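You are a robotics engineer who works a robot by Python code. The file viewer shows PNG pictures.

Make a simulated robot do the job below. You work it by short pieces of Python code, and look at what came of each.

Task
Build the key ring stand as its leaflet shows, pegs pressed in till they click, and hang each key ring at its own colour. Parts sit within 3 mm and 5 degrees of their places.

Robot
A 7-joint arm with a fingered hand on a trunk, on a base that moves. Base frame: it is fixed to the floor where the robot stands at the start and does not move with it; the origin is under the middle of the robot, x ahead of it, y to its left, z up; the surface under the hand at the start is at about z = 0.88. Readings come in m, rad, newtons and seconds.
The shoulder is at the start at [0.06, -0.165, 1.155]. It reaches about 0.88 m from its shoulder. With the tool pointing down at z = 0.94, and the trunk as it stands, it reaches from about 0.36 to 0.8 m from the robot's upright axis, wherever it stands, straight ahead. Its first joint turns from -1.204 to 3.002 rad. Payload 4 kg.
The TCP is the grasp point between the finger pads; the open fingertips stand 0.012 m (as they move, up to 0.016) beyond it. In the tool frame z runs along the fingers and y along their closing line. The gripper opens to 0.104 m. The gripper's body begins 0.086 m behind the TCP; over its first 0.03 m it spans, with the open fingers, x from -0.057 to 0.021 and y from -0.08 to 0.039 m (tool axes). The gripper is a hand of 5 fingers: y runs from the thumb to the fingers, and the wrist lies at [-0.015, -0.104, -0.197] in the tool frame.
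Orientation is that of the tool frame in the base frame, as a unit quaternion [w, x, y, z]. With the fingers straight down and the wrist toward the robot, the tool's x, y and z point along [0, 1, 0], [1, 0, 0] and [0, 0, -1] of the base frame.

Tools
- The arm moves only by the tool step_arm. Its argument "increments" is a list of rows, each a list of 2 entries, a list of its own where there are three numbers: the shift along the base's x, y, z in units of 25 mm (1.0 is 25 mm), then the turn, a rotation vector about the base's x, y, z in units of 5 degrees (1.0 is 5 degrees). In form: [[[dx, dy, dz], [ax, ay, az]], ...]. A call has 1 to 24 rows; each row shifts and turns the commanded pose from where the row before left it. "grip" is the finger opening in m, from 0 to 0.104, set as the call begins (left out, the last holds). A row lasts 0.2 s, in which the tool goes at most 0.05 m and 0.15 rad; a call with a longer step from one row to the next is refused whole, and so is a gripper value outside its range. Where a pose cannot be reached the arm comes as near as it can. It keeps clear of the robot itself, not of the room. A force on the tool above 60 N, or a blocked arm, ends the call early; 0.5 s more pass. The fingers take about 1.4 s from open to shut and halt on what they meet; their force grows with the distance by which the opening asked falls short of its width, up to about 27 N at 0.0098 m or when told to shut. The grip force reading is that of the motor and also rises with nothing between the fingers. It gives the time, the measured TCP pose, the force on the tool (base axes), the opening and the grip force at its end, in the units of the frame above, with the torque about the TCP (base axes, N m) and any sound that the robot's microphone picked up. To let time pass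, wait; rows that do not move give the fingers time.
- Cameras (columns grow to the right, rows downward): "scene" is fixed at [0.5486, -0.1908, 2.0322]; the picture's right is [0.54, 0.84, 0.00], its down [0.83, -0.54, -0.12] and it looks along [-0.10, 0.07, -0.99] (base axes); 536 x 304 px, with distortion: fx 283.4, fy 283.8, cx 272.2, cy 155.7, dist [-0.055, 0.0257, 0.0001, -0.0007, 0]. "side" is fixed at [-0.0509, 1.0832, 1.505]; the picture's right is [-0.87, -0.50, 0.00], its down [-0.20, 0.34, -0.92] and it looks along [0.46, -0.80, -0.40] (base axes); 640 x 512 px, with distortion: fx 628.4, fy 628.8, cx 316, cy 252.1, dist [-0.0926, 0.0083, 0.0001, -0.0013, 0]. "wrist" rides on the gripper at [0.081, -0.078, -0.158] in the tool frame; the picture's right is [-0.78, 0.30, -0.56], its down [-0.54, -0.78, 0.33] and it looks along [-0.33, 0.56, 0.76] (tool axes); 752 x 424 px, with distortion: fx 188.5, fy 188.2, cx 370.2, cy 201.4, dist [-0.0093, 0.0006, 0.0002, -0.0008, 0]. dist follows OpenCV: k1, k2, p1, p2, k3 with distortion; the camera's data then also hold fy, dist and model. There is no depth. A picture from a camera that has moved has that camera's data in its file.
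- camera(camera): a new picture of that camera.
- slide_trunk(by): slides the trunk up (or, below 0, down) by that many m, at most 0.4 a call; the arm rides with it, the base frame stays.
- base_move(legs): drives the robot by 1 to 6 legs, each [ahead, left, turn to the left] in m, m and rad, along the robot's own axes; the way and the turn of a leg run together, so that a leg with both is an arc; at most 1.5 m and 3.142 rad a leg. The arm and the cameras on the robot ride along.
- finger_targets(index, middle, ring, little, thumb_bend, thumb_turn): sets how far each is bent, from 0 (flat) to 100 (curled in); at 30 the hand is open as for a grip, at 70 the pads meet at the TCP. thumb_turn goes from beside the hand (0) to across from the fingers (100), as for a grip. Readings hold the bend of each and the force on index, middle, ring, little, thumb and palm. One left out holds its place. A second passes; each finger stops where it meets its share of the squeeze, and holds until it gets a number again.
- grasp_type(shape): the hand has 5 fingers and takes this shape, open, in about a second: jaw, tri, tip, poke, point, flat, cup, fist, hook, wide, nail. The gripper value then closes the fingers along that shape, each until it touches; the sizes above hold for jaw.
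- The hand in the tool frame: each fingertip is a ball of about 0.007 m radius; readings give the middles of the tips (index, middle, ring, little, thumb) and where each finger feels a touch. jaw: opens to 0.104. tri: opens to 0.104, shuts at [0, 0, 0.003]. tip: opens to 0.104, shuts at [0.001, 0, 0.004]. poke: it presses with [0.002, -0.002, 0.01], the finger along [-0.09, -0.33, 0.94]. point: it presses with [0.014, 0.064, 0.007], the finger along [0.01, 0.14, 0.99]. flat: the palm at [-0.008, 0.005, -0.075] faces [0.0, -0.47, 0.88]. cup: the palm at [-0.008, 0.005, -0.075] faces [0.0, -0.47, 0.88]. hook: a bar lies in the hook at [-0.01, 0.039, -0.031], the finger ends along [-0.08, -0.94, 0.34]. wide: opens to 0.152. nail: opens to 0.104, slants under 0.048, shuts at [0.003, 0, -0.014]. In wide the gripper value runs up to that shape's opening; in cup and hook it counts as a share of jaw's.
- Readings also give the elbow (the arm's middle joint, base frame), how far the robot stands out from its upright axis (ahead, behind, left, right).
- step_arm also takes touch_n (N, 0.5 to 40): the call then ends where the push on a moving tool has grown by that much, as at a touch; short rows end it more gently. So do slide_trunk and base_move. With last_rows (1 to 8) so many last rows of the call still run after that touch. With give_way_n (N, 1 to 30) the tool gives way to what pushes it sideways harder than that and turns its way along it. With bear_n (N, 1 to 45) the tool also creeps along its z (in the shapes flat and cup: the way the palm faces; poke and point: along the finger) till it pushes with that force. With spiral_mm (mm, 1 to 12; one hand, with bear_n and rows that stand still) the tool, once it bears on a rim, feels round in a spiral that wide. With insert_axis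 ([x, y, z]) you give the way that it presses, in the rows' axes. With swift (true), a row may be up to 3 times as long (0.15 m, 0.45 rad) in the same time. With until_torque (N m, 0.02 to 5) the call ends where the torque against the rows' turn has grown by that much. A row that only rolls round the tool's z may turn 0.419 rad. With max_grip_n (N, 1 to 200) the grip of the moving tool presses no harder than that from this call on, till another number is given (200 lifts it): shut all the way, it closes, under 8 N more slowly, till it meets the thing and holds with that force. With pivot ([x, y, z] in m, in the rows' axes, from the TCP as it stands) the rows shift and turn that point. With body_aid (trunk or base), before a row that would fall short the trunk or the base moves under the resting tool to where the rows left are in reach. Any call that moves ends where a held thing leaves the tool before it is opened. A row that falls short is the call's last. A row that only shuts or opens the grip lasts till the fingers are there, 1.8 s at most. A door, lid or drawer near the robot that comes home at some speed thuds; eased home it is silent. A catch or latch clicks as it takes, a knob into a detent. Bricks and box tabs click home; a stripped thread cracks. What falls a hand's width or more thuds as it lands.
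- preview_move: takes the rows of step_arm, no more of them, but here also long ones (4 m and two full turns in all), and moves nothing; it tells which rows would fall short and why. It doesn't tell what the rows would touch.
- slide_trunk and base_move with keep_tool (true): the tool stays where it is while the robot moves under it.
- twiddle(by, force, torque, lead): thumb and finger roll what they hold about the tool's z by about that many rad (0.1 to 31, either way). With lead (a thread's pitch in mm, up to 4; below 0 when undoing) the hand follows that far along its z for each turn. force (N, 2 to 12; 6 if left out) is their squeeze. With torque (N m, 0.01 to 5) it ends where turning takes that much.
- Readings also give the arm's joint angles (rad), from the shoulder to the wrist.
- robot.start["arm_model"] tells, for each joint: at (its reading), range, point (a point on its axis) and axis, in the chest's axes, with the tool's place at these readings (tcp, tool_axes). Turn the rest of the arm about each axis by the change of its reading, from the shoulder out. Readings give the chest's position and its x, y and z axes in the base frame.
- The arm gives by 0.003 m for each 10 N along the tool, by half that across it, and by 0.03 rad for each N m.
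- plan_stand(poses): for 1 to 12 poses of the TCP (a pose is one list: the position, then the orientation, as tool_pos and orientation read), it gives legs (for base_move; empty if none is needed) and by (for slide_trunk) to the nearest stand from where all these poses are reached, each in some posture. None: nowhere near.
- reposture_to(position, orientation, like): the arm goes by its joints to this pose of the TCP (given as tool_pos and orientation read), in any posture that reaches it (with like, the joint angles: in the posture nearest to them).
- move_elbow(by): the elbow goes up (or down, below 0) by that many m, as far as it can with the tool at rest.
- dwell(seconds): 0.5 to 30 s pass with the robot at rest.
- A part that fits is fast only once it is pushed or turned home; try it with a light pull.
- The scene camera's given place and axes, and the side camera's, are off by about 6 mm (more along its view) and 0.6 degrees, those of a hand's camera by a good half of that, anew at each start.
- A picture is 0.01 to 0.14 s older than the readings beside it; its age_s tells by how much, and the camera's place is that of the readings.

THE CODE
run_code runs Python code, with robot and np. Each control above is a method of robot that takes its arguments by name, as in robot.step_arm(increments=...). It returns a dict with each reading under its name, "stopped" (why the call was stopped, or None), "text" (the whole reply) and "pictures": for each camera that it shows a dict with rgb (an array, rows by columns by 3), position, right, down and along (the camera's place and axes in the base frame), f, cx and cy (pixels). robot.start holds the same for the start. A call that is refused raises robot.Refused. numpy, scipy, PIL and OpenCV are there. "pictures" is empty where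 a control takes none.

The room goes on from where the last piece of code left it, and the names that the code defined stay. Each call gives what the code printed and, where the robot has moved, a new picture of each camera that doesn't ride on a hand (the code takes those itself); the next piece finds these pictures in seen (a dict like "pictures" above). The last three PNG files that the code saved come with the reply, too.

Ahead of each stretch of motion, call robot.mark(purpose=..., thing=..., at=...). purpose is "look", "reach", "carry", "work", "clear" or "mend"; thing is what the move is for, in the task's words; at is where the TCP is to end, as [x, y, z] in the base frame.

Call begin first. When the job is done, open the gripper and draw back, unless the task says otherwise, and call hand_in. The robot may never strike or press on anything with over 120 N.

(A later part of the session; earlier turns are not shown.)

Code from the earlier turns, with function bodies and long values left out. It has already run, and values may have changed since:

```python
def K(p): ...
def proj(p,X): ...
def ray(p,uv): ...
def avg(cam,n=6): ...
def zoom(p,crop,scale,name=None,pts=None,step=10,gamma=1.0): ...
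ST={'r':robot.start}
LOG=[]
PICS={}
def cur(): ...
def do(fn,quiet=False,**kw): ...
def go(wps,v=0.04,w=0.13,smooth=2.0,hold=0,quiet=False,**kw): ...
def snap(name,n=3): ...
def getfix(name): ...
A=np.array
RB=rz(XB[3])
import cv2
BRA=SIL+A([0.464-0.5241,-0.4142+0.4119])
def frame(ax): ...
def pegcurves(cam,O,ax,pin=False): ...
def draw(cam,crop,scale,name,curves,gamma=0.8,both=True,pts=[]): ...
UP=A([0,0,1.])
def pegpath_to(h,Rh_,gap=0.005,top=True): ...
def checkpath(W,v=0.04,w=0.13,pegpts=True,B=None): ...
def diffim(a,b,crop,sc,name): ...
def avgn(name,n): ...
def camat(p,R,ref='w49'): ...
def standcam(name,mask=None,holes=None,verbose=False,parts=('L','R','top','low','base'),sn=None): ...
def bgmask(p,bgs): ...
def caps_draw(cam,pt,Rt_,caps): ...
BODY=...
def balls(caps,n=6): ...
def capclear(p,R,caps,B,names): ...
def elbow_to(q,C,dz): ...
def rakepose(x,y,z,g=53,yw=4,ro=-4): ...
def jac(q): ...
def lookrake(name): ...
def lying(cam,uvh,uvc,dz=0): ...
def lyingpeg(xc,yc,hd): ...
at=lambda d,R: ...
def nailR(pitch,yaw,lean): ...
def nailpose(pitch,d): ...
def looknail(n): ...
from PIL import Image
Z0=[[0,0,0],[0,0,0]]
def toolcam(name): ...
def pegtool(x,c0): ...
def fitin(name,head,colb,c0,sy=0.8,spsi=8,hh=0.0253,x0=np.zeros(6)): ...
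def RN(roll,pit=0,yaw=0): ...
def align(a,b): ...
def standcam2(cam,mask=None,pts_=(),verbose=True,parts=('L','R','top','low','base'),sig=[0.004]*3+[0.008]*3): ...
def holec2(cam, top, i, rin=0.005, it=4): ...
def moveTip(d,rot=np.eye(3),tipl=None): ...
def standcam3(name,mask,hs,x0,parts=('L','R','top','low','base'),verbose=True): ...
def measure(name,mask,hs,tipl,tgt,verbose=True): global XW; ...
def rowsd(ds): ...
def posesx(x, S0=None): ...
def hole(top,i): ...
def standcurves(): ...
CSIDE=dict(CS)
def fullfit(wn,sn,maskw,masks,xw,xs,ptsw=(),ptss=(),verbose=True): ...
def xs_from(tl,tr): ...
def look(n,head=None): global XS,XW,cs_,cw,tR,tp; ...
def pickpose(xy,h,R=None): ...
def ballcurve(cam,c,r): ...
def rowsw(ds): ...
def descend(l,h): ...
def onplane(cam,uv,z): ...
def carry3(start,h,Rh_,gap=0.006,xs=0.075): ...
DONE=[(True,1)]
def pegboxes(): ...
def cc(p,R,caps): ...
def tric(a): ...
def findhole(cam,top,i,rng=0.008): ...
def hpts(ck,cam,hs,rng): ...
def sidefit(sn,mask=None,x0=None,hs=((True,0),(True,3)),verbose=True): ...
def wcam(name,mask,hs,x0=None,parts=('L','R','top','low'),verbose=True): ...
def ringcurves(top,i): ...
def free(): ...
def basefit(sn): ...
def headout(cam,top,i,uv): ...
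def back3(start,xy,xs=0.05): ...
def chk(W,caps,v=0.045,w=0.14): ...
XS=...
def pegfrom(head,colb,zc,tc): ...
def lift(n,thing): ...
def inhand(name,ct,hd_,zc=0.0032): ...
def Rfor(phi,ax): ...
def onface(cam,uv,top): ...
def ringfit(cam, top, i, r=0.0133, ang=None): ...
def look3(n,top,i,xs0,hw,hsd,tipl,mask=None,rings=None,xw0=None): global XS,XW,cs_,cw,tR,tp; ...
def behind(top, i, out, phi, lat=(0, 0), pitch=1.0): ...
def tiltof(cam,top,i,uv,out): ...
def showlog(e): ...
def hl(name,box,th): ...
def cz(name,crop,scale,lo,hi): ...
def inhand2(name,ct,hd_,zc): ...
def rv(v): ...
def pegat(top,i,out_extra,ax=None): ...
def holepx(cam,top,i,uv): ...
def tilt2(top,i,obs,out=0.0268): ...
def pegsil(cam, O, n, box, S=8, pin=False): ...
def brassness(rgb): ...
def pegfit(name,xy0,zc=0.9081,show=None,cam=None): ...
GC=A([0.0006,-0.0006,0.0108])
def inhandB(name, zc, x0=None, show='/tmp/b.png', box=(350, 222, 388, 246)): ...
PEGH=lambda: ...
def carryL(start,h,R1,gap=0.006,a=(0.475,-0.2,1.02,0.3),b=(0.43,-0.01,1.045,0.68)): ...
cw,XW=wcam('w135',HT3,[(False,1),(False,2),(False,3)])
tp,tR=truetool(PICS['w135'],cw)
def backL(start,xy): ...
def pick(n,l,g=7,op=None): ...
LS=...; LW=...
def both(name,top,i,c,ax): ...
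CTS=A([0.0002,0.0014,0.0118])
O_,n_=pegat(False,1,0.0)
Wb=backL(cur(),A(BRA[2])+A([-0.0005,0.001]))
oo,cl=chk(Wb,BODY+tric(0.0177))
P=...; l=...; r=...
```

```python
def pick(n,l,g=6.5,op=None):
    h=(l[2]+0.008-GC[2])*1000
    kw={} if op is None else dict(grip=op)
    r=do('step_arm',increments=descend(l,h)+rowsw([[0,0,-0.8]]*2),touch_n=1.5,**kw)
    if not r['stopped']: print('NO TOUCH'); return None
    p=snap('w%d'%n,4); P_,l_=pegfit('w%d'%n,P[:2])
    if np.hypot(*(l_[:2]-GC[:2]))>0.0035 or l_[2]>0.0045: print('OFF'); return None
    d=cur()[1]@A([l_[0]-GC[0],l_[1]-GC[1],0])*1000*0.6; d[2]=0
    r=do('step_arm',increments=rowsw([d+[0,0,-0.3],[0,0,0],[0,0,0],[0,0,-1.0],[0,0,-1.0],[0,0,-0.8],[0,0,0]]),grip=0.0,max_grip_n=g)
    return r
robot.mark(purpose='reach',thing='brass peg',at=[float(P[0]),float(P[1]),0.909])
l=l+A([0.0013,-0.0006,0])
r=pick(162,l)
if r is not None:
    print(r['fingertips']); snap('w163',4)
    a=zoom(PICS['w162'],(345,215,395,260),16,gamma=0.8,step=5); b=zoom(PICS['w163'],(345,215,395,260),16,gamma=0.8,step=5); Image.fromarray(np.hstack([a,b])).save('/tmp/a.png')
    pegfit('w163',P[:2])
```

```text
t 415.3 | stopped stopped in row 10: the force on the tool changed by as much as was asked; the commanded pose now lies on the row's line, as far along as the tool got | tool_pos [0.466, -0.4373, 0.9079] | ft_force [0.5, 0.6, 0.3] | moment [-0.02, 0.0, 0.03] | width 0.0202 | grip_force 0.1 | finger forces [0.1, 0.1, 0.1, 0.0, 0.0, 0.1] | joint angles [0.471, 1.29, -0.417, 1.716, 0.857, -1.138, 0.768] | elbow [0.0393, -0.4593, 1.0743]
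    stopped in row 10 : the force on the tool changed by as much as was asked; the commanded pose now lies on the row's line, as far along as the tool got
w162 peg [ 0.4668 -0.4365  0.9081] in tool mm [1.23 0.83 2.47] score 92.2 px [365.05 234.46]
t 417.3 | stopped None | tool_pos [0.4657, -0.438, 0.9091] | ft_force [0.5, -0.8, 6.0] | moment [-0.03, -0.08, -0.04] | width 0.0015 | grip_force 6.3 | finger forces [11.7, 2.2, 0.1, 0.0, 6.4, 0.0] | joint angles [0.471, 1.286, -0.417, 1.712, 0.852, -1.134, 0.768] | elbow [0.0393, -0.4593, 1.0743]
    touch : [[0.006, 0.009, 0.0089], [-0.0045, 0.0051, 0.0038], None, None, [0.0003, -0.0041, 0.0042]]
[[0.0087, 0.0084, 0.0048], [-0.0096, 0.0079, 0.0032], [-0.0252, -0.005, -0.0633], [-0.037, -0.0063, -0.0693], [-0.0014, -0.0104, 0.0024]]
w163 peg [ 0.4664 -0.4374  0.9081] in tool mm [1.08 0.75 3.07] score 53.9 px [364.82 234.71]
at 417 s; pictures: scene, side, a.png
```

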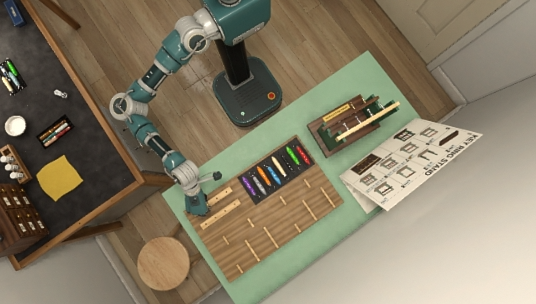

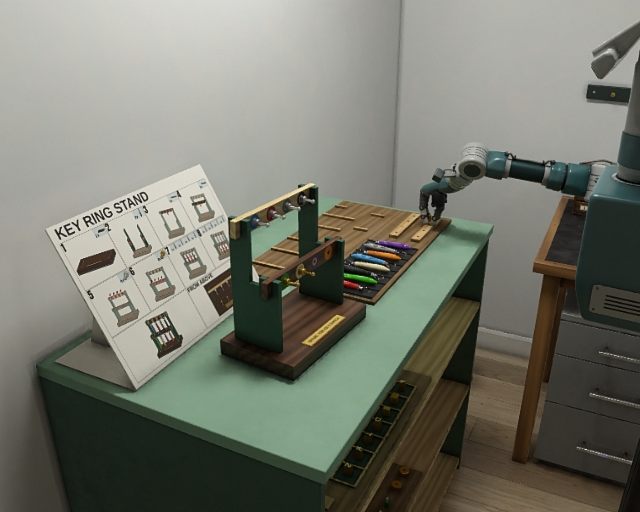

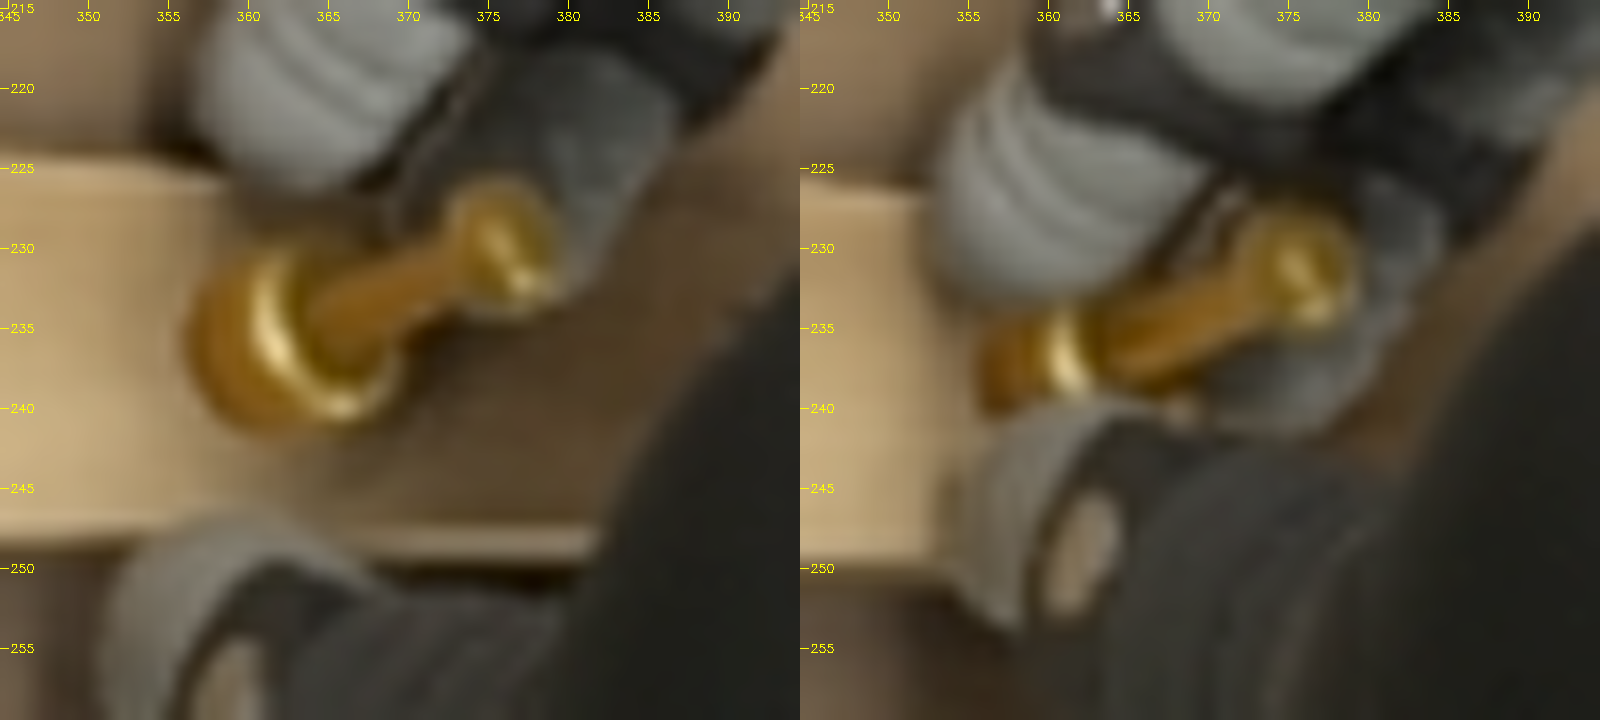

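```python
p0,R0=cur()
v0=R0.T@(-UP); v1=A([-0.07,-0.085,1.0]); v1/=np.linalg.norm(v1); print(v0)
Dl=align(v1,v0)                       # tool-frame turn that brings v1 to where v0 is
R1=R0@Dl; piv=A([0.0087,0.0062,0.012])
print('check',R1.T@(-UP))
p1=p0+R0@piv-R1@piv
print('drop mm', [np.round(((p1+R1@A(q_))-(p0+R0@A(q_)))*1000,2) for q_ in [(-0.0096,0.0057,0.011),(-0.0014,-0.0126,0.0105),(0.0005,-0.001,0.004)]])
# keep the collar centre where it is, sideways
cc0=A([0.0005,-0.001,0.004]); dd=(p1+R1@cc0)-(p0+R0@cc0); p1=p1-A([dd[0],dd[1],0])
r=go([(p1+UP*0.0003,R1)],v=0.005,w=0.04)
print(r['fingertips']); snap('w164',4)
r=lift(165,'brass peg')
```

```text
[ 0.0023 -0.0562  0.9984]
check [-0.0696 -0.0845  0.994 ]
drop mm [array([-0.02, -0.02, -1.33]), array([ 0.01,  0.01, -1.26]), array([-0.4 , -0.38, -0.83])]
t 418.3 | stopped None | tool_pos [0.4652, -0.4379, 0.9086] | ft_force [0.1, -0.3, 7.3] | moment [-0.03, 0.02, 0.02] | width 0.0024 | grip_force 6.5 | finger forces [4.6, 7.4, 0.0, 0.0, 9.6, 0.0] | joint angles [0.396, 1.333, -0.382, 1.716, 0.906, -1.026, 0.805] | elbow [0.0305, -0.4645, 1.0843]
    touch : [[0.0065, 0.0053, 0.0043], [-0.0096, 0.0054, 0.0083], None, None, [-0.0001, -0.0071, 0.0067]]
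   err mm [-0.3  0.1  3. ] deg [ 0.1  -0.13  0.07]
[[0.0091, 0.0081, 0.0038], [-0.0096, 0.0079, 0.0032], [-0.0247, -0.0053, -0.0658], [-0.0369, -0.0059, -0.0705], [-0.0014, -0.0104, 0.0024]]
t 419.9 | stopped None | tool_pos [0.4682, -0.4373, 0.9177] | ft_force [-0.2, -0.1, 0.2] | moment [-0.02, 0.05, -0.03] | width 0.0018 | grip_force 6.8 | finger forces [4.9, 2.5, 0.0, 0.0, 5.7, 0.0] | joint angles [0.417, 1.337, -0.377, 1.723, 0.922, -1.054, 0.798] | elbow [0.0282, -0.4602, 1.087]
    touch : [[0.0062, 0.0046, 0.0049], [-0.0041, 0.0053, 0.0036], None, None, [0.0001, -0.0048, 0.0047]]
[[0.0097, 0.0088, 0.0051], [-0.0088, 0.0087, 0.0041], [-0.0247, -0.0053, -0.0658], [-0.0369, -0.0059, -0.0705], [0.0007, -0.0094, 0.0028]]
at 420 s; pictures: scene, side, a.png
```

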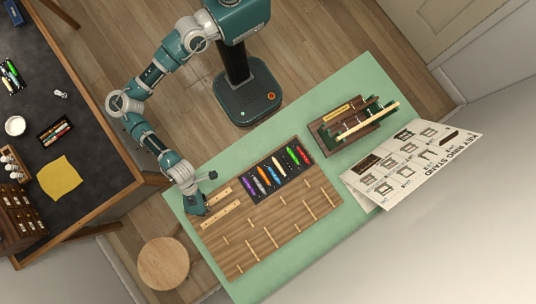

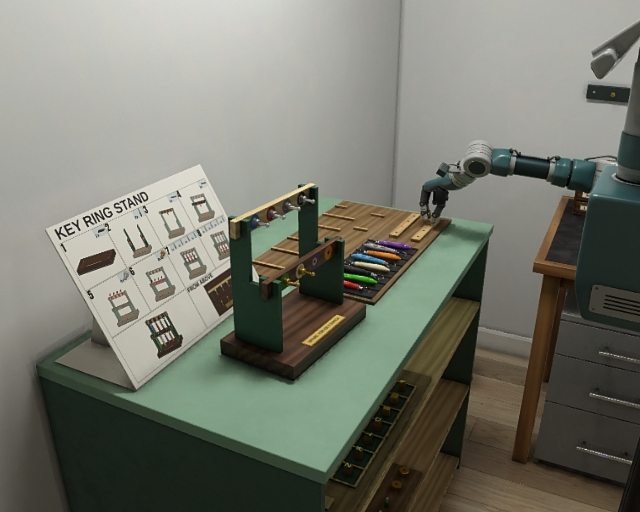

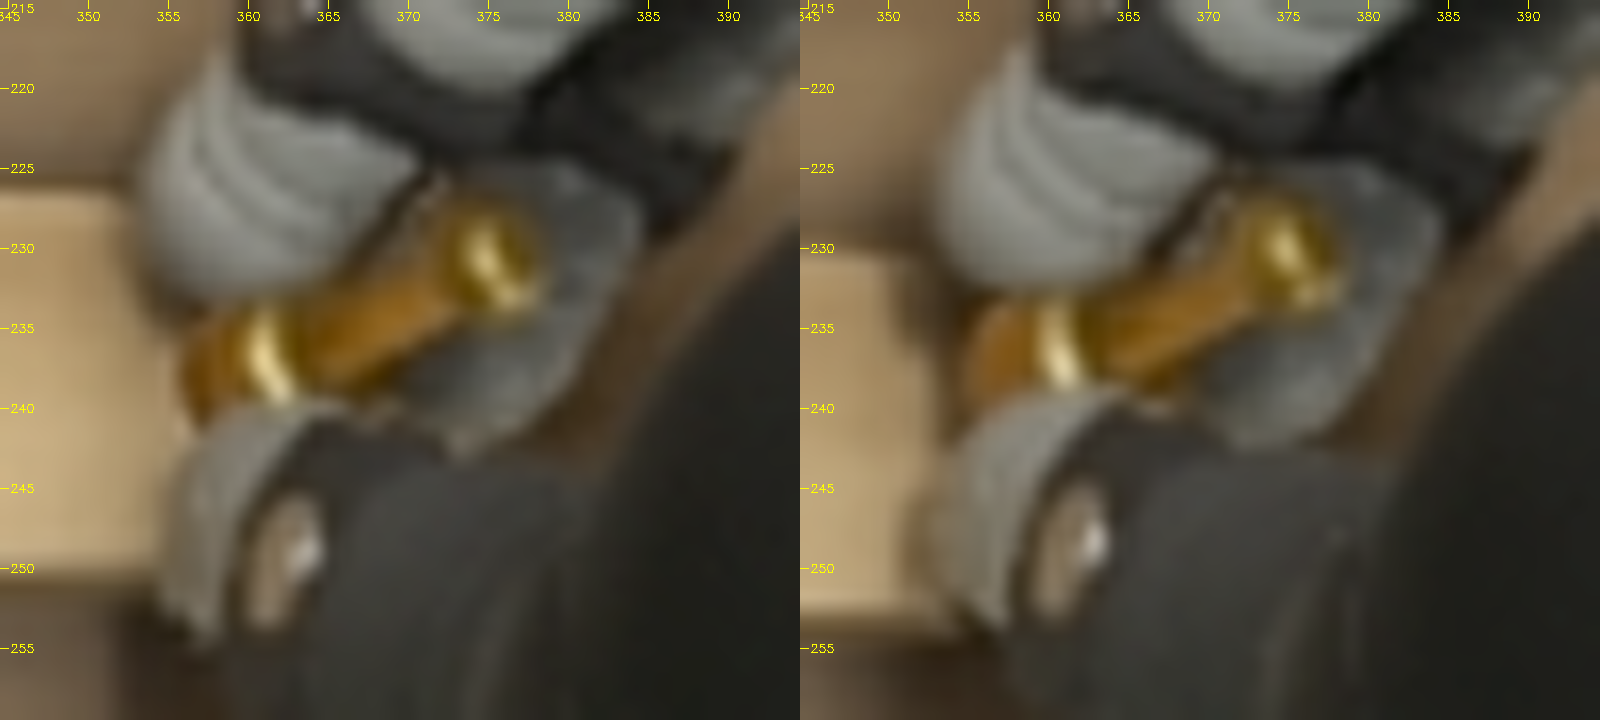

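```python
c,ax,TT=inhand2('w165',(364.6,235.9),(374.7,230.3),0.0023)
PICS['s165']=getfix('s'); XS0=sidefit('s165',hs=free())
R1=Rfor(-85,ax)
W=carryL(cur(),hole(False,2)+A([0.0025,-0.002,-0.0003]),R1,gap=0.005)
W[0]=(W[0][0]+UP*0.004,W[0][1],0.6)
oo,cl=chk(W,BODY+tric(0.012)+PEGH(),v=0.05,w=0.145)
if oo[1]<0.002 and oo[2]>0.05 and min(cl)>2:
    robot.mark(purpose='carry',thing='brass peg',at=[float(x) for x in np.round(W[-1][0],4)])
    r=go(W,v=0.05,w=0.145,max_grip_n=5)
    print(r['fingertips'])
    snap('w166',8); PICS['s166']=getfix('s'); s_=dict(CSIDE); s_['rgb']=avg('side',12)['rgb']
    XW=A([-0.0025,0.002,0,0,-0.002,0]); LW=[(False,3)]; LS=[(False,3)]
    rel=look3(166,False,2,XS0,LW,LS,TT)
    both('w166',False,2,c,ax)
```

```text
collar top [ 1.2 -0.9  2.3] axis [-0.056 -0.083  0.995] tip [ 0.4 -2.2 17.7]
pt res [[0.01, -0.02], [-0.28, 0.0]]
{('s', 'L'): (134, 0.21), ('s', 'R'): (104, 0.18), ('s', 'top'): (91, 0.12), ('s', 'low'): (87, 0.18)}
tilts [ 1.9 -0.6  2.5  0.4] top [  0.3   0.9  -0.5   0.5 -14.6  -0.3] low [ -0.8  -0.1  -0.1  -0.4 -13.3   0.8]
23 err 0.0001 margin 0.07 [0.05  0.098 0.102] [ 1.06  0.4  -1.43  2.11 -0.33 -0.96 -0.11] elbow [ 0.258 -0.251  1.002]
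[27.3, 45.9, 65.4, 78.5, 90.8, 103.3, 114.9, 123.1, 127.4, 131.4, 127.8, 99.4, 76.3, 60.8, 45.1, 30.0, 27.6, 32.1, 41.7, 32.8, 19.2, 7.3, 3.1]
t 425.4 | stopped None | tool_pos [0.446, 0.1816, 1.035] | ft_force [-2.3, 0.4, 0.6] | moment [0.0, 0.01, -0.02] | width 0.0003 | grip_force 3.2 | finger forces [0.2, 0.6, 0.0, 0.1, 1.3, 0.0] | joint angles [1.056, 0.401, -1.424, 2.122, -0.328, -0.962, -0.117] | elbow [0.2572, -0.248, 1.0006]
    touch : [[0.0048, 0.0064, 0.0073], [-0.0047, 0.0042, 0.0087], None, None, [-0.0007, -0.0011, 0.007]]
   err mm [-0.  -0.4  1.4] deg [-0.05  0.15  0.  ]
[[0.0083, 0.0044, 0.0037], [-0.0094, 0.0058, 0.0036], [-0.0253, -0.006, -0.0614], [-0.0367, -0.0071, -0.0656], [-0.0001, -0.004, 0.0024]]
pt res [[-0.18, 0.19], [-0.0, 0.06]]
{('w', 'L'): (106, 0.1), ('w', 'R'): (121, 0.15), ('w', 'top'): (53, 0.12), ('w', 'low'): (120, 0.12), ('w', 'base'): (138, 0.2), ('s', 'L'): (141, 0.19), ('s', 'R'): (74, 0.17), ('s', 'top'): (84, 0.1), ('s', 'low'): (73, 0.17), ('s', 'base'): (65, 0.18)}
cam [-3.9  3.3  0.6 -1.7  0.2 -2.5] tilts [-0.9  0.2 -0.6 -0.2] top [  0.7   0.6  -0.2  -4.1 -10.1  -1.5] low [ 0.1 -0.6  0.1 -4.3 -7.   2.3]
tip rel [-7.2  1.   1.1]
tip rel [-7.2  1.   1.1] axis [ 1.    -0.002 -0.003] side px [316.8 261.2]
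at 425 s; pictures: scene, side, a.png, b.png, c.png
```

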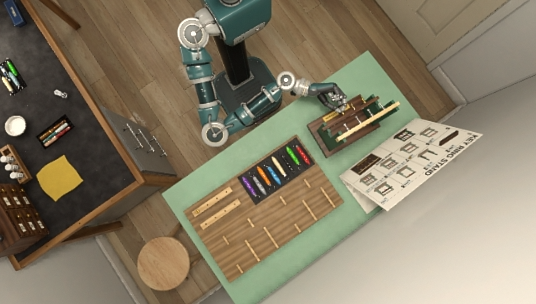

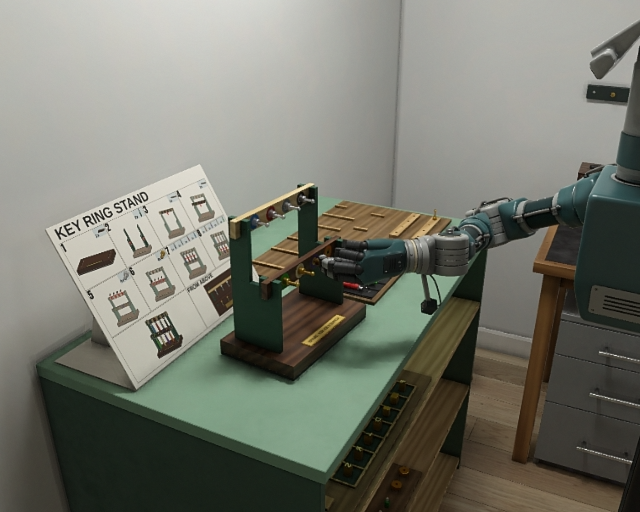

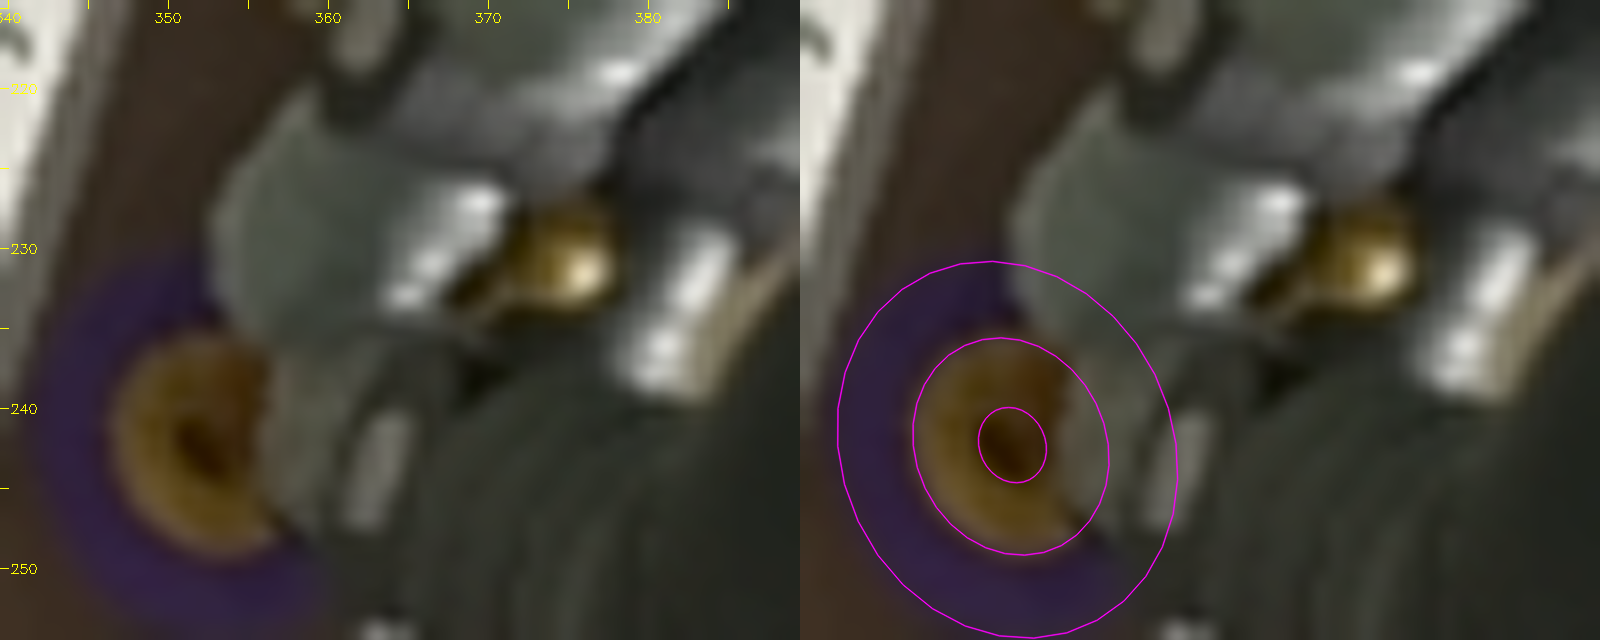

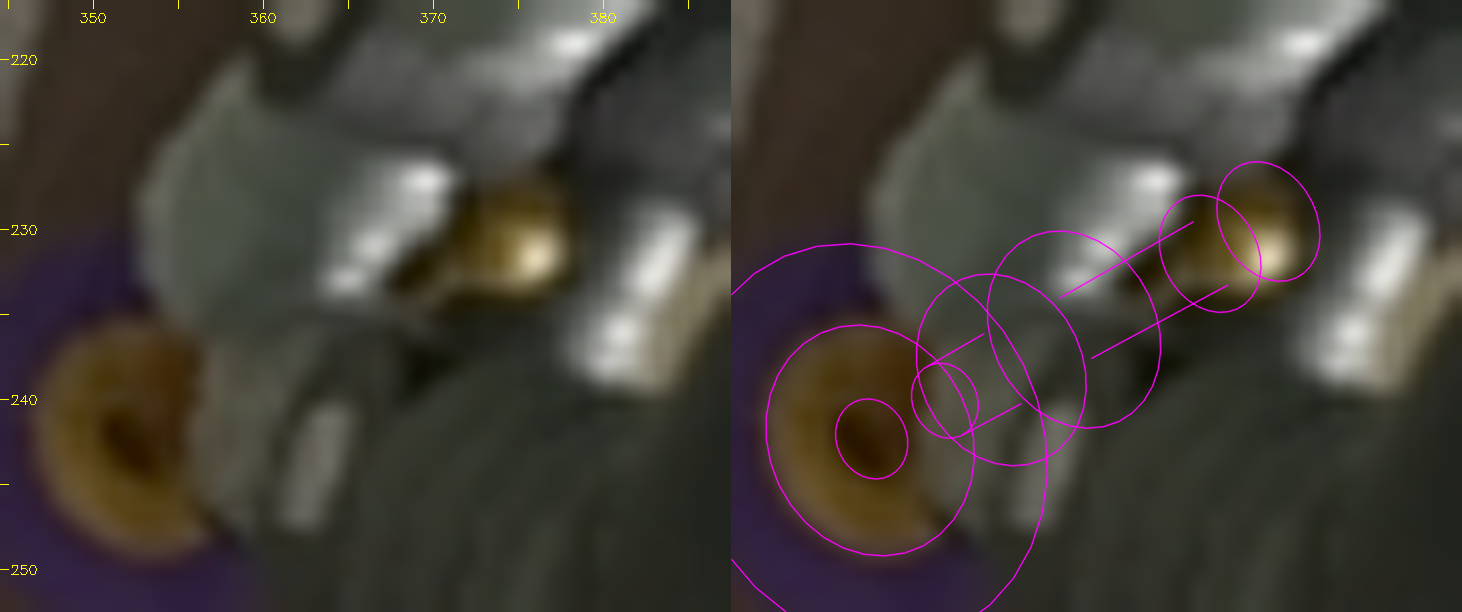

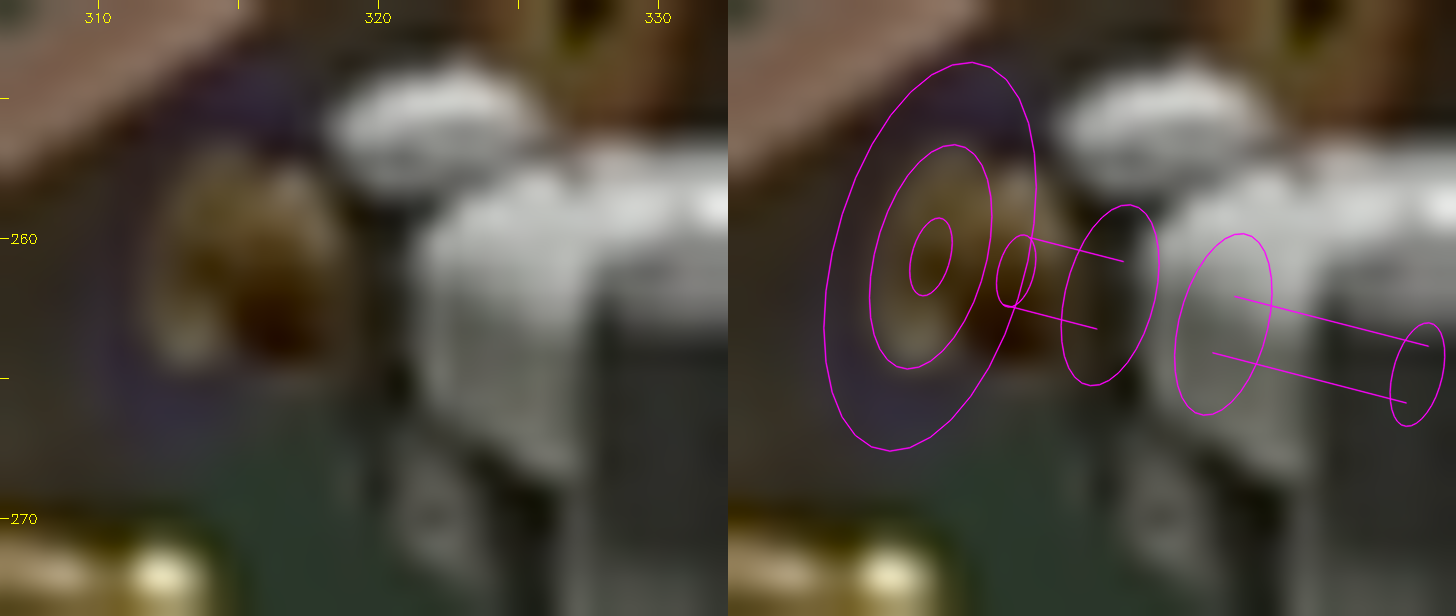

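```python
zoom(PICS['w166'],(345,217,388,253),20,'/tmp/a.png',gamma=0.7,step=5)
c,ax,TT=inhand2('w166',(362,236.5),(374.3,230.2),0.0085)
both('w166',False,2,c,ax)
tiltof(cw,False,2,(374.3,230.2),0.0338)
print(ST['r']['text'])
```

```text
collar top [ 0.8 -0.   8.5] axis [ 0.094 -0.23   0.969] tip [ 2.2 -3.6 23.5]
tip rel [-1.4  0.3 -1.1] axis [ 0.977 -0.139 -0.163] side px [314.3 261.5]
head offset y,z mm [5.4 5. ] tilt 12.4
t: 425.4
tool_pos: [0.446, 0.1816, 1.035]
orientation: [0.687, 0.015, 0.725, 0.047]
ft_force: [-2.3, 0.4, 0.6]
moment: [0.0, 0.01, -0.02]
width: 0.0003
grip_force: 3.2
shape: tri
bend: [71.0, 70.0, 99.0, 100.0, 71.0, 100.0]
finger forces: [0.2, 0.6, 0.0, 0.1, 1.3, 0.0]
fingertips: [[0.0083, 0.0044, 0.0037], [-0.0094, 0.0058, 0.0036], [-0.0253, -0.006, -0.0614], [-0.0367, -0.0071, -0.0656], [-0.0001, -0.004, 0.0024]]
touch: [[0.0048, 0.0064, 0.0073], [-0.0047, 0.0042, 0.0087], -, -, [-0.0007, -0.0011, 0.007]]
joint angles: [1.056, 0.401, -1.424, 2.122, -0.328, -0.962, -0.117]
elbow: [0.2572, -0.248, 1.0006]
joints allow a turn about the tool's z of: [2.094, -2.967]
trunk travel left (down, up): [-0.652, 0.258]
robot x, y, heading: [-0.0838, 0.0286, -0.002]
stands out: [0.543, 0.24, 0.24, 0.343]
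chest position: [-0.0803, 0.0289, 1.1578]
chest axes: [[1.0, 0.0, -0.0021], [0.0, 1.0, 0.0013], [0.0021, -0.0013, 1.0]]
at 425 s; pictures: a.png, b.png, c.png
```

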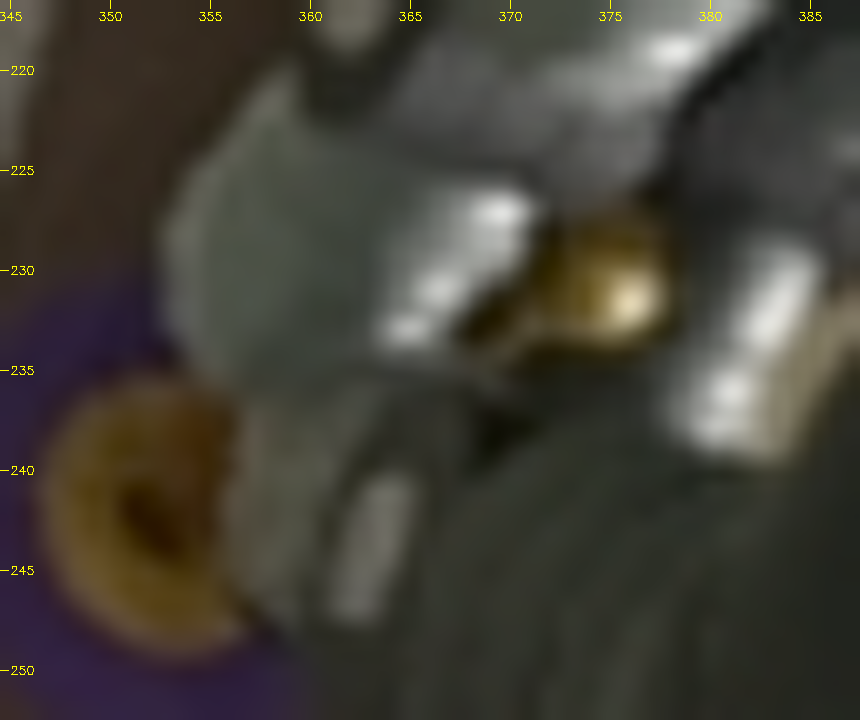

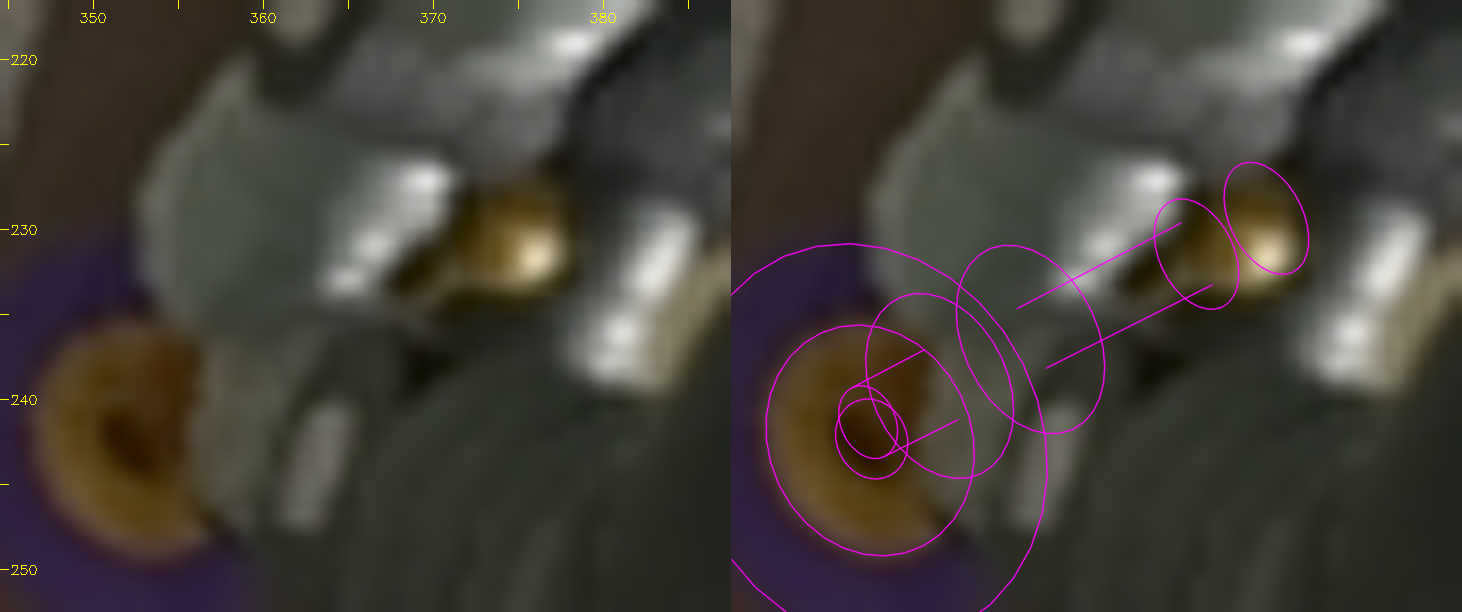

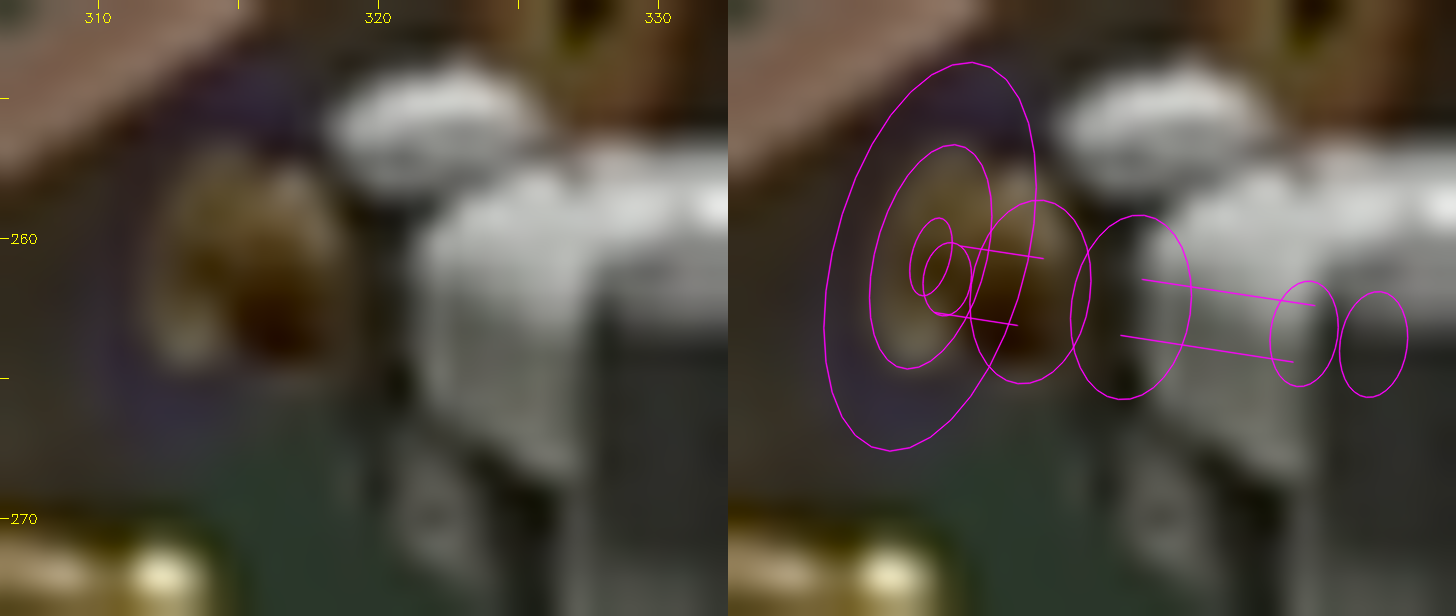

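```python
print(np.round(RB.T@tR,3))
tc=toolcam('w166')
def frompos(cpos,hd_):
    o=A(tc['position']); d=ray(tc,hd_); d=d[1] if isinstance(d,tuple) else d
    d=d/np.linalg.norm(d); v=cpos-o; b=v@d; s=b-np.sqrt(b*b-v@v+0.0183**2); h_=o+s*d
    ax=(cpos-h_)/0.0183; print('axis',np.round(ax,3),'tip',np.round((cpos+ax*0.0155)*1000,1),'collar px',np.round(proj(tc,cpos),1)); return ax
c2=A([0.0004,0.0012,0.0092]); ax2=frompos(c2,(374.3,230.2))
both('w166',False,2,c2,ax2)
a=PICS['w166']['rgb'][232:252,344:364].astype(float)
a=np.clip((a-10)/110,0,1)**0.8*255
Image.fromarray(cv2.resize(a.astype(np.uint8),None,fx=36,fy=36,interpolation=cv2.INTER_LANCZOS4)).save('/tmp/a.png')
```

```text
[[-0.058 -0.08   0.995]
 [ 0.082  0.993  0.085]
 [-0.995  0.087 -0.051]]
axis [ 0.088 -0.179  0.98 ] tip [ 1.8 -1.6 24.4] collar px [362.3 235.8]
tip rel [-0.7  2.3 -0.5] axis [ 0.984 -0.088 -0.153] side px [313.4 261.5]
at 425 s; pictures: b.png, c.png, a.png
```

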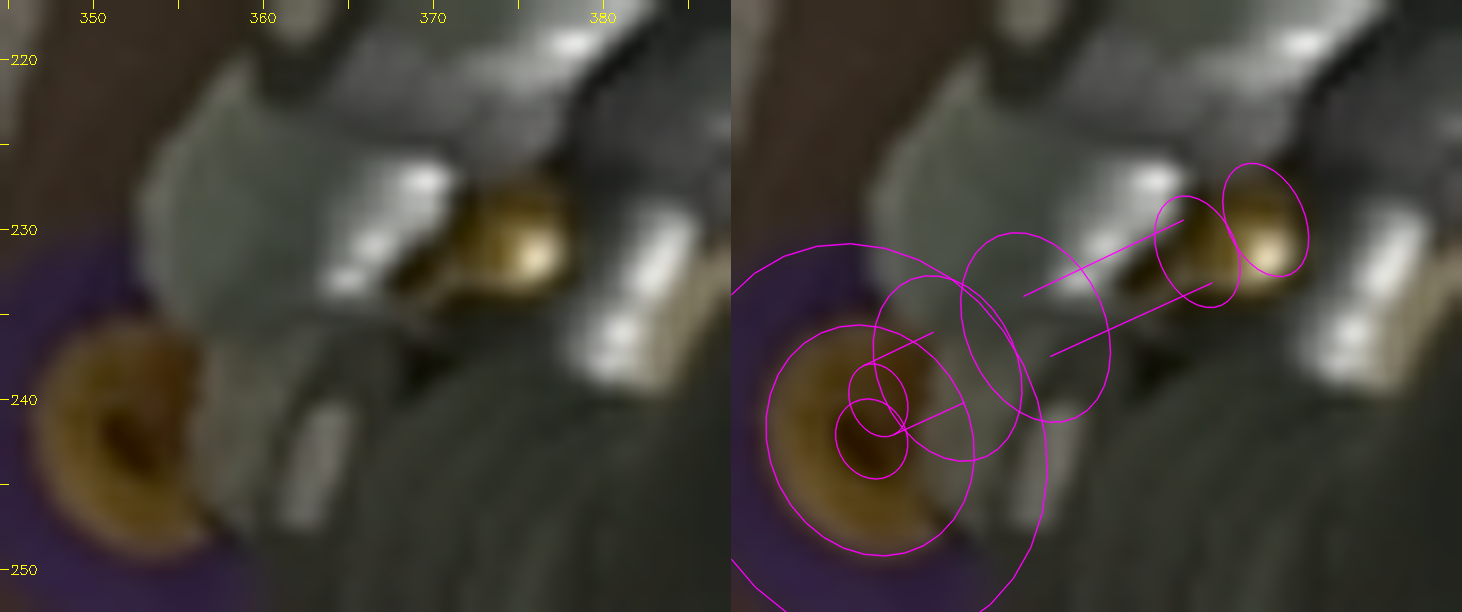

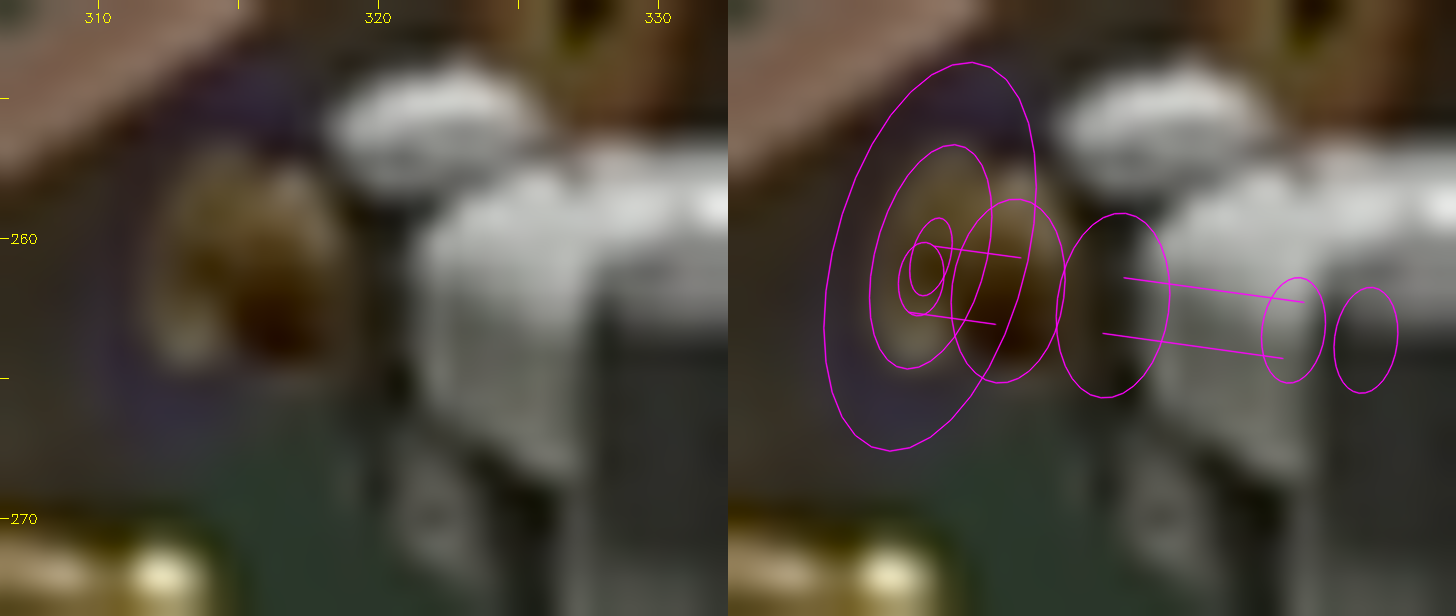

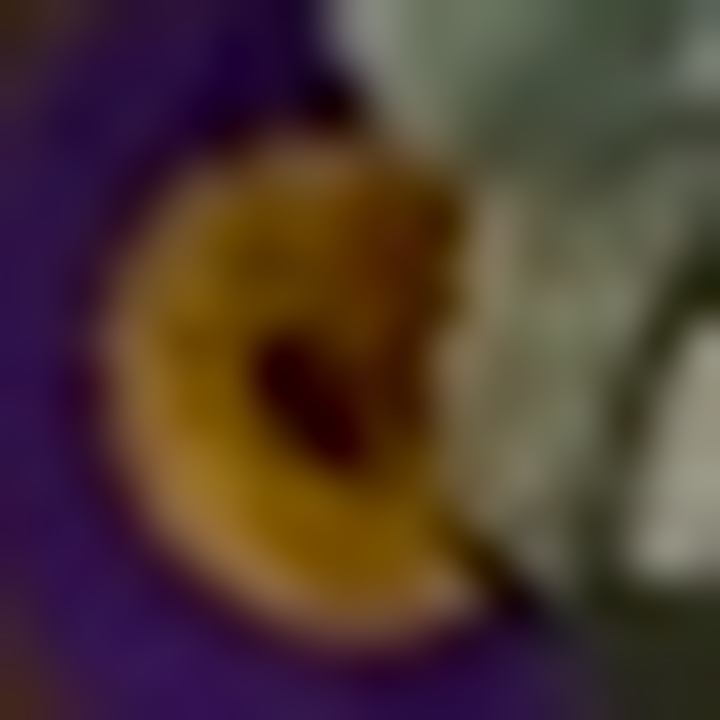

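```python
for fn,kw,r in LOG[-30:]:
    print(fn,r.get('t'),r.get('tool_pos'),r.get('ft_force'),r.get('width'),r.get('finger forces'),r.get('stopped'))
r=do('dwell',seconds=0.6); print(r['text'])
```

```text
step_arm 360.2 [0.4487, 0.2727, 1.0337] [1.0, -1.1, 0.4] 0.0 [0.0, 0.4, 0.0, 0.1, 0.0, 0.0] None
step_arm 363.6 [0.4608, 0.2726, 1.0366] [-7.3, 0.1, 0.5] 0.0 [5.7, 3.1, 0.1, 0.0, 0.0, 0.0] None
step_arm 364.5 [0.4641, 0.2749, 1.0365] [-5.4, -1.0, 0.4] 0.0 [5.8, 2.9, 0.0, 0.0, 0.1, 0.0] None
step_arm 365.4 [0.4623, 0.2773, 1.0365] [-5.6, -2.1, 2.9] 0.0 [1.1, 5.4, 0.0, 0.1, 4.8, 0.0] None
step_arm 367.0 [0.4517, 0.2738, 1.0317] [0.6, 0.2, -0.5] 0.0 [0.0, 1.0, 0.0, 0.0, 0.0, 0.0] None
step_arm 368.1 [0.4503, 0.273, 1.0329] [-0.3, 0.4, 0.7] 0.0129 [0.0, 0.0, 0.0, 0.0, 0.0, 0.0] None
step_arm 373.5 [0.4652, -0.389, 0.9346] [-0.4, -0.8, 0.5] 0.0132 [0.0, 0.0, 0.0, 0.1, 0.0, 0.1] None
step_arm 376.4 [0.4666, -0.3911, 0.9088] [-0.1, 0.1, -0.2] 0.0188 [0.0, 0.8, 0.0, 0.1, 0.0, 0.1] stopped in row 12: the force on the tool changed by as much as was asked; the commanded pose now lies on the row's line, as far along as the tool got
step_arm 377.6 [0.4651, -0.3916, 0.9081] [0.5, 0.9, 3.6] 0.0017 [5.9, 2.4, 0.0, 0.1, 9.1, 0.1] None
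step_arm 379.0 [0.4657, -0.3929, 0.9217] [0.2, 0.2, -0.2] 0.001 [3.8, 2.7, 0.0, 0.0, 5.7, 0.0] None
step_arm 383.9 [0.4474, 0.2279, 1.0314] [-0.4, 0.6, -0.3] 0.0 [7.6, 4.7, 0.1, 0.1, 6.6, 0.0] None
step_arm 385.1 [0.451, 0.2279, 1.0365] [-0.5, 0.4, -0.6] 0.0 [6.8, 3.6, 0.0, 0.0, 5.3, 0.1] None
step_arm 388.0 [0.4583, 0.2272, 1.039] [-2.0, 0.2, 0.5] 0.0 [6.1, 3.1, 0.1, 0.1, 5.3, 0.1] stopped in row 10: the force on the tool changed by as much as was asked; the commanded pose now lies on the row's line, as far along as the tool got
step_arm 389.3 [0.4585, 0.2269, 1.0362] [-2.5, -0.1, -1.3] 0.0 [6.1, 2.8, 0.0, 0.0, 5.8, 0.0] None
step_arm 391.6 [0.4607, 0.228, 1.0362] [-3.8, 0.4, -0.6] 0.0 [6.0, 4.1, 0.0, 0.0, 7.1, 0.0] stopped in row 9: the force on the tool changed by as much as was asked; the commanded pose now lies on the row's line, as far along as the tool got
step_arm 393.5 [0.4595, 0.2253, 1.0347] [-2.8, 0.4, 0.3] 0.0 [6.2, 4.9, 0.0, 0.1, 6.8, 0.0] stopped in row 7: the force on the tool changed by as much as was asked; the commanded pose now lies on the row's line, as far along as the tool got
step_arm 394.9 [0.4575, 0.2257, 1.0337] [-1.8, 0.0, 0.4] 0.0 [4.8, 4.6, 0.0, 0.0, 3.5, 0.1] None
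step_arm 396.4 [0.4572, 0.2257, 1.0342] [-1.7, 0.2, -0.1] 0.02 [0.0, 0.1, 0.0, 0.1, 1.5, 0.1] None
step_arm 398.0 [0.4476, 0.228, 1.0326] [0.3, 0.2, 1.4] 0.0209 [0.1, 0.0, 0.0, 0.0, 0.0, 0.0] None
step_arm 399.2 [0.4451, 0.2264, 1.0327] [0.0, 0.5, 0.4] 0.0 [0.1, 0.7, 0.0, 0.0, 0.1, 0.0] None
step_arm 402.0 [0.4531, 0.2242, 1.0372] [-0.7, 0.4, 0.2] 0.0 [0.0, 1.2, 0.0, 0.0, 0.0, 0.1] stopped in row 11: the force on the tool changed by as much as was asked; the commanded pose now lies on the row's line, as far along as the tool got
step_arm 404.6 [0.4598, 0.2286, 1.0357] [-8.2, -0.4, 1.9] 0.0 [0.2, 5.3, 0.0, 0.0, 3.6, 0.1] None
step_arm 406.2 [0.4504, 0.2278, 1.0326] [1.0, 0.5, 0.4] 0.0 [0.0, 0.9, 0.0, 0.0, 0.0, 0.0] None
step_arm 407.3 [0.4478, 0.2277, 1.0325] [-0.1, -0.3, 0.3] 0.0189 [0.1, 0.1, 0.0, 0.0, 0.0, 0.0] None
step_arm 412.7 [0.4677, -0.436, 0.9274] [0.3, 0.4, -0.4] 0.0192 [0.1, 0.1, 0.0, 0.1, 0.1, 0.0] None
step_arm 415.3 [0.466, -0.4373, 0.9079] [0.5, 0.6, 0.3] 0.0202 [0.1, 0.1, 0.1, 0.0, 0.0, 0.1] stopped in row 10: the force on the tool changed by as much as was asked; the commanded pose now lies on the row's line, as far along as the tool got
step_arm 417.3 [0.4657, -0.438, 0.9091] [0.5, -0.8, 6.0] 0.0015 [11.7, 2.2, 0.1, 0.0, 6.4, 0.0] None
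step_arm 418.3 [0.4652, -0.4379, 0.9086] [0.1, -0.3, 7.3] 0.0024 [4.6, 7.4, 0.0, 0.0, 9.6, 0.0] None
step_arm 419.9 [0.4682, -0.4373, 0.9177] [-0.2, -0.1, 0.2] 0.0018 [4.9, 2.5, 0.0, 0.0, 5.7, 0.0] None
step_arm 425.4 [0.446, 0.1816, 1.035] [-2.3, 0.4, 0.6] 0.0003 [0.2, 0.6, 0.0, 0.1, 1.3, 0.0] None
t 426.0 | stopped None | tool_pos [0.4462, 0.1814, 1.035] | ft_force [-1.1, 0.3, 0.5] | moment [0.02, -0.04, -0.02] | width 0.0003 | grip_force 2.8 | finger forces [0.3, 0.7, 0.0, 0.0, 1.3, 0.1] | joint angles [1.056, 0.401, -1.424, 2.122, -0.328, -0.962, -0.117] | elbow [0.2572, -0.248, 1.0006]
    mean force : [-1.45, 0.22, 0.28]
    touch : [None, [-0.005, 0.0038, 0.0082], None, None, [-0.0001, -0.0013, 0.0072]]
t: 426.0
tool_pos: [0.4462, 0.1814, 1.035]
orientation: [0.687, 0.015, 0.725, 0.047]
ft_force: [-1.1, 0.3, 0.5]
mean force: [-1.45, 0.22, 0.28]
moment: [0.02, -0.04, -0.02]
width: 0.0003
grip_force: 2.8
shape: tri
bend: [71.0, 70.0, 99.0, 100.0, 71.0, 100.0]
finger forces: [0.3, 0.7, 0.0, 0.0, 1.3, 0.1]
fingertips: [[0.0083, 0.0044, 0.0037], [-0.0094, 0.0058, 0.0036], [-0.0253, -0.006, -0.0614], [-0.0367, -0.0071, -0.0656], [-0.0001, -0.004, 0.0024]]
touch: [-, [-0.005, 0.0038, 0.0082], -, -, [-0.0001, -0.0013, 0.0072]]
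joint angles: [1.056, 0.401, -1.424, 2.122, -0.328, -0.962, -0.117]
elbow: [0.2572, -0.248, 1.0006]
trunk travel left (down, up): [-0.652, 0.258]
robot x, y, heading: [-0.0837, 0.0286, -0.002]
stands out: [0.543, 0.24, 0.24, 0.344]
chest position: [-0.0803, 0.0289, 1.1578]
chest axes: [[1.0, 0.0, -0.002], [0.0, 1.0, 0.0013], [0.002, -0.0013, 1.0]]
at 426 s; pictures: scene, side
```

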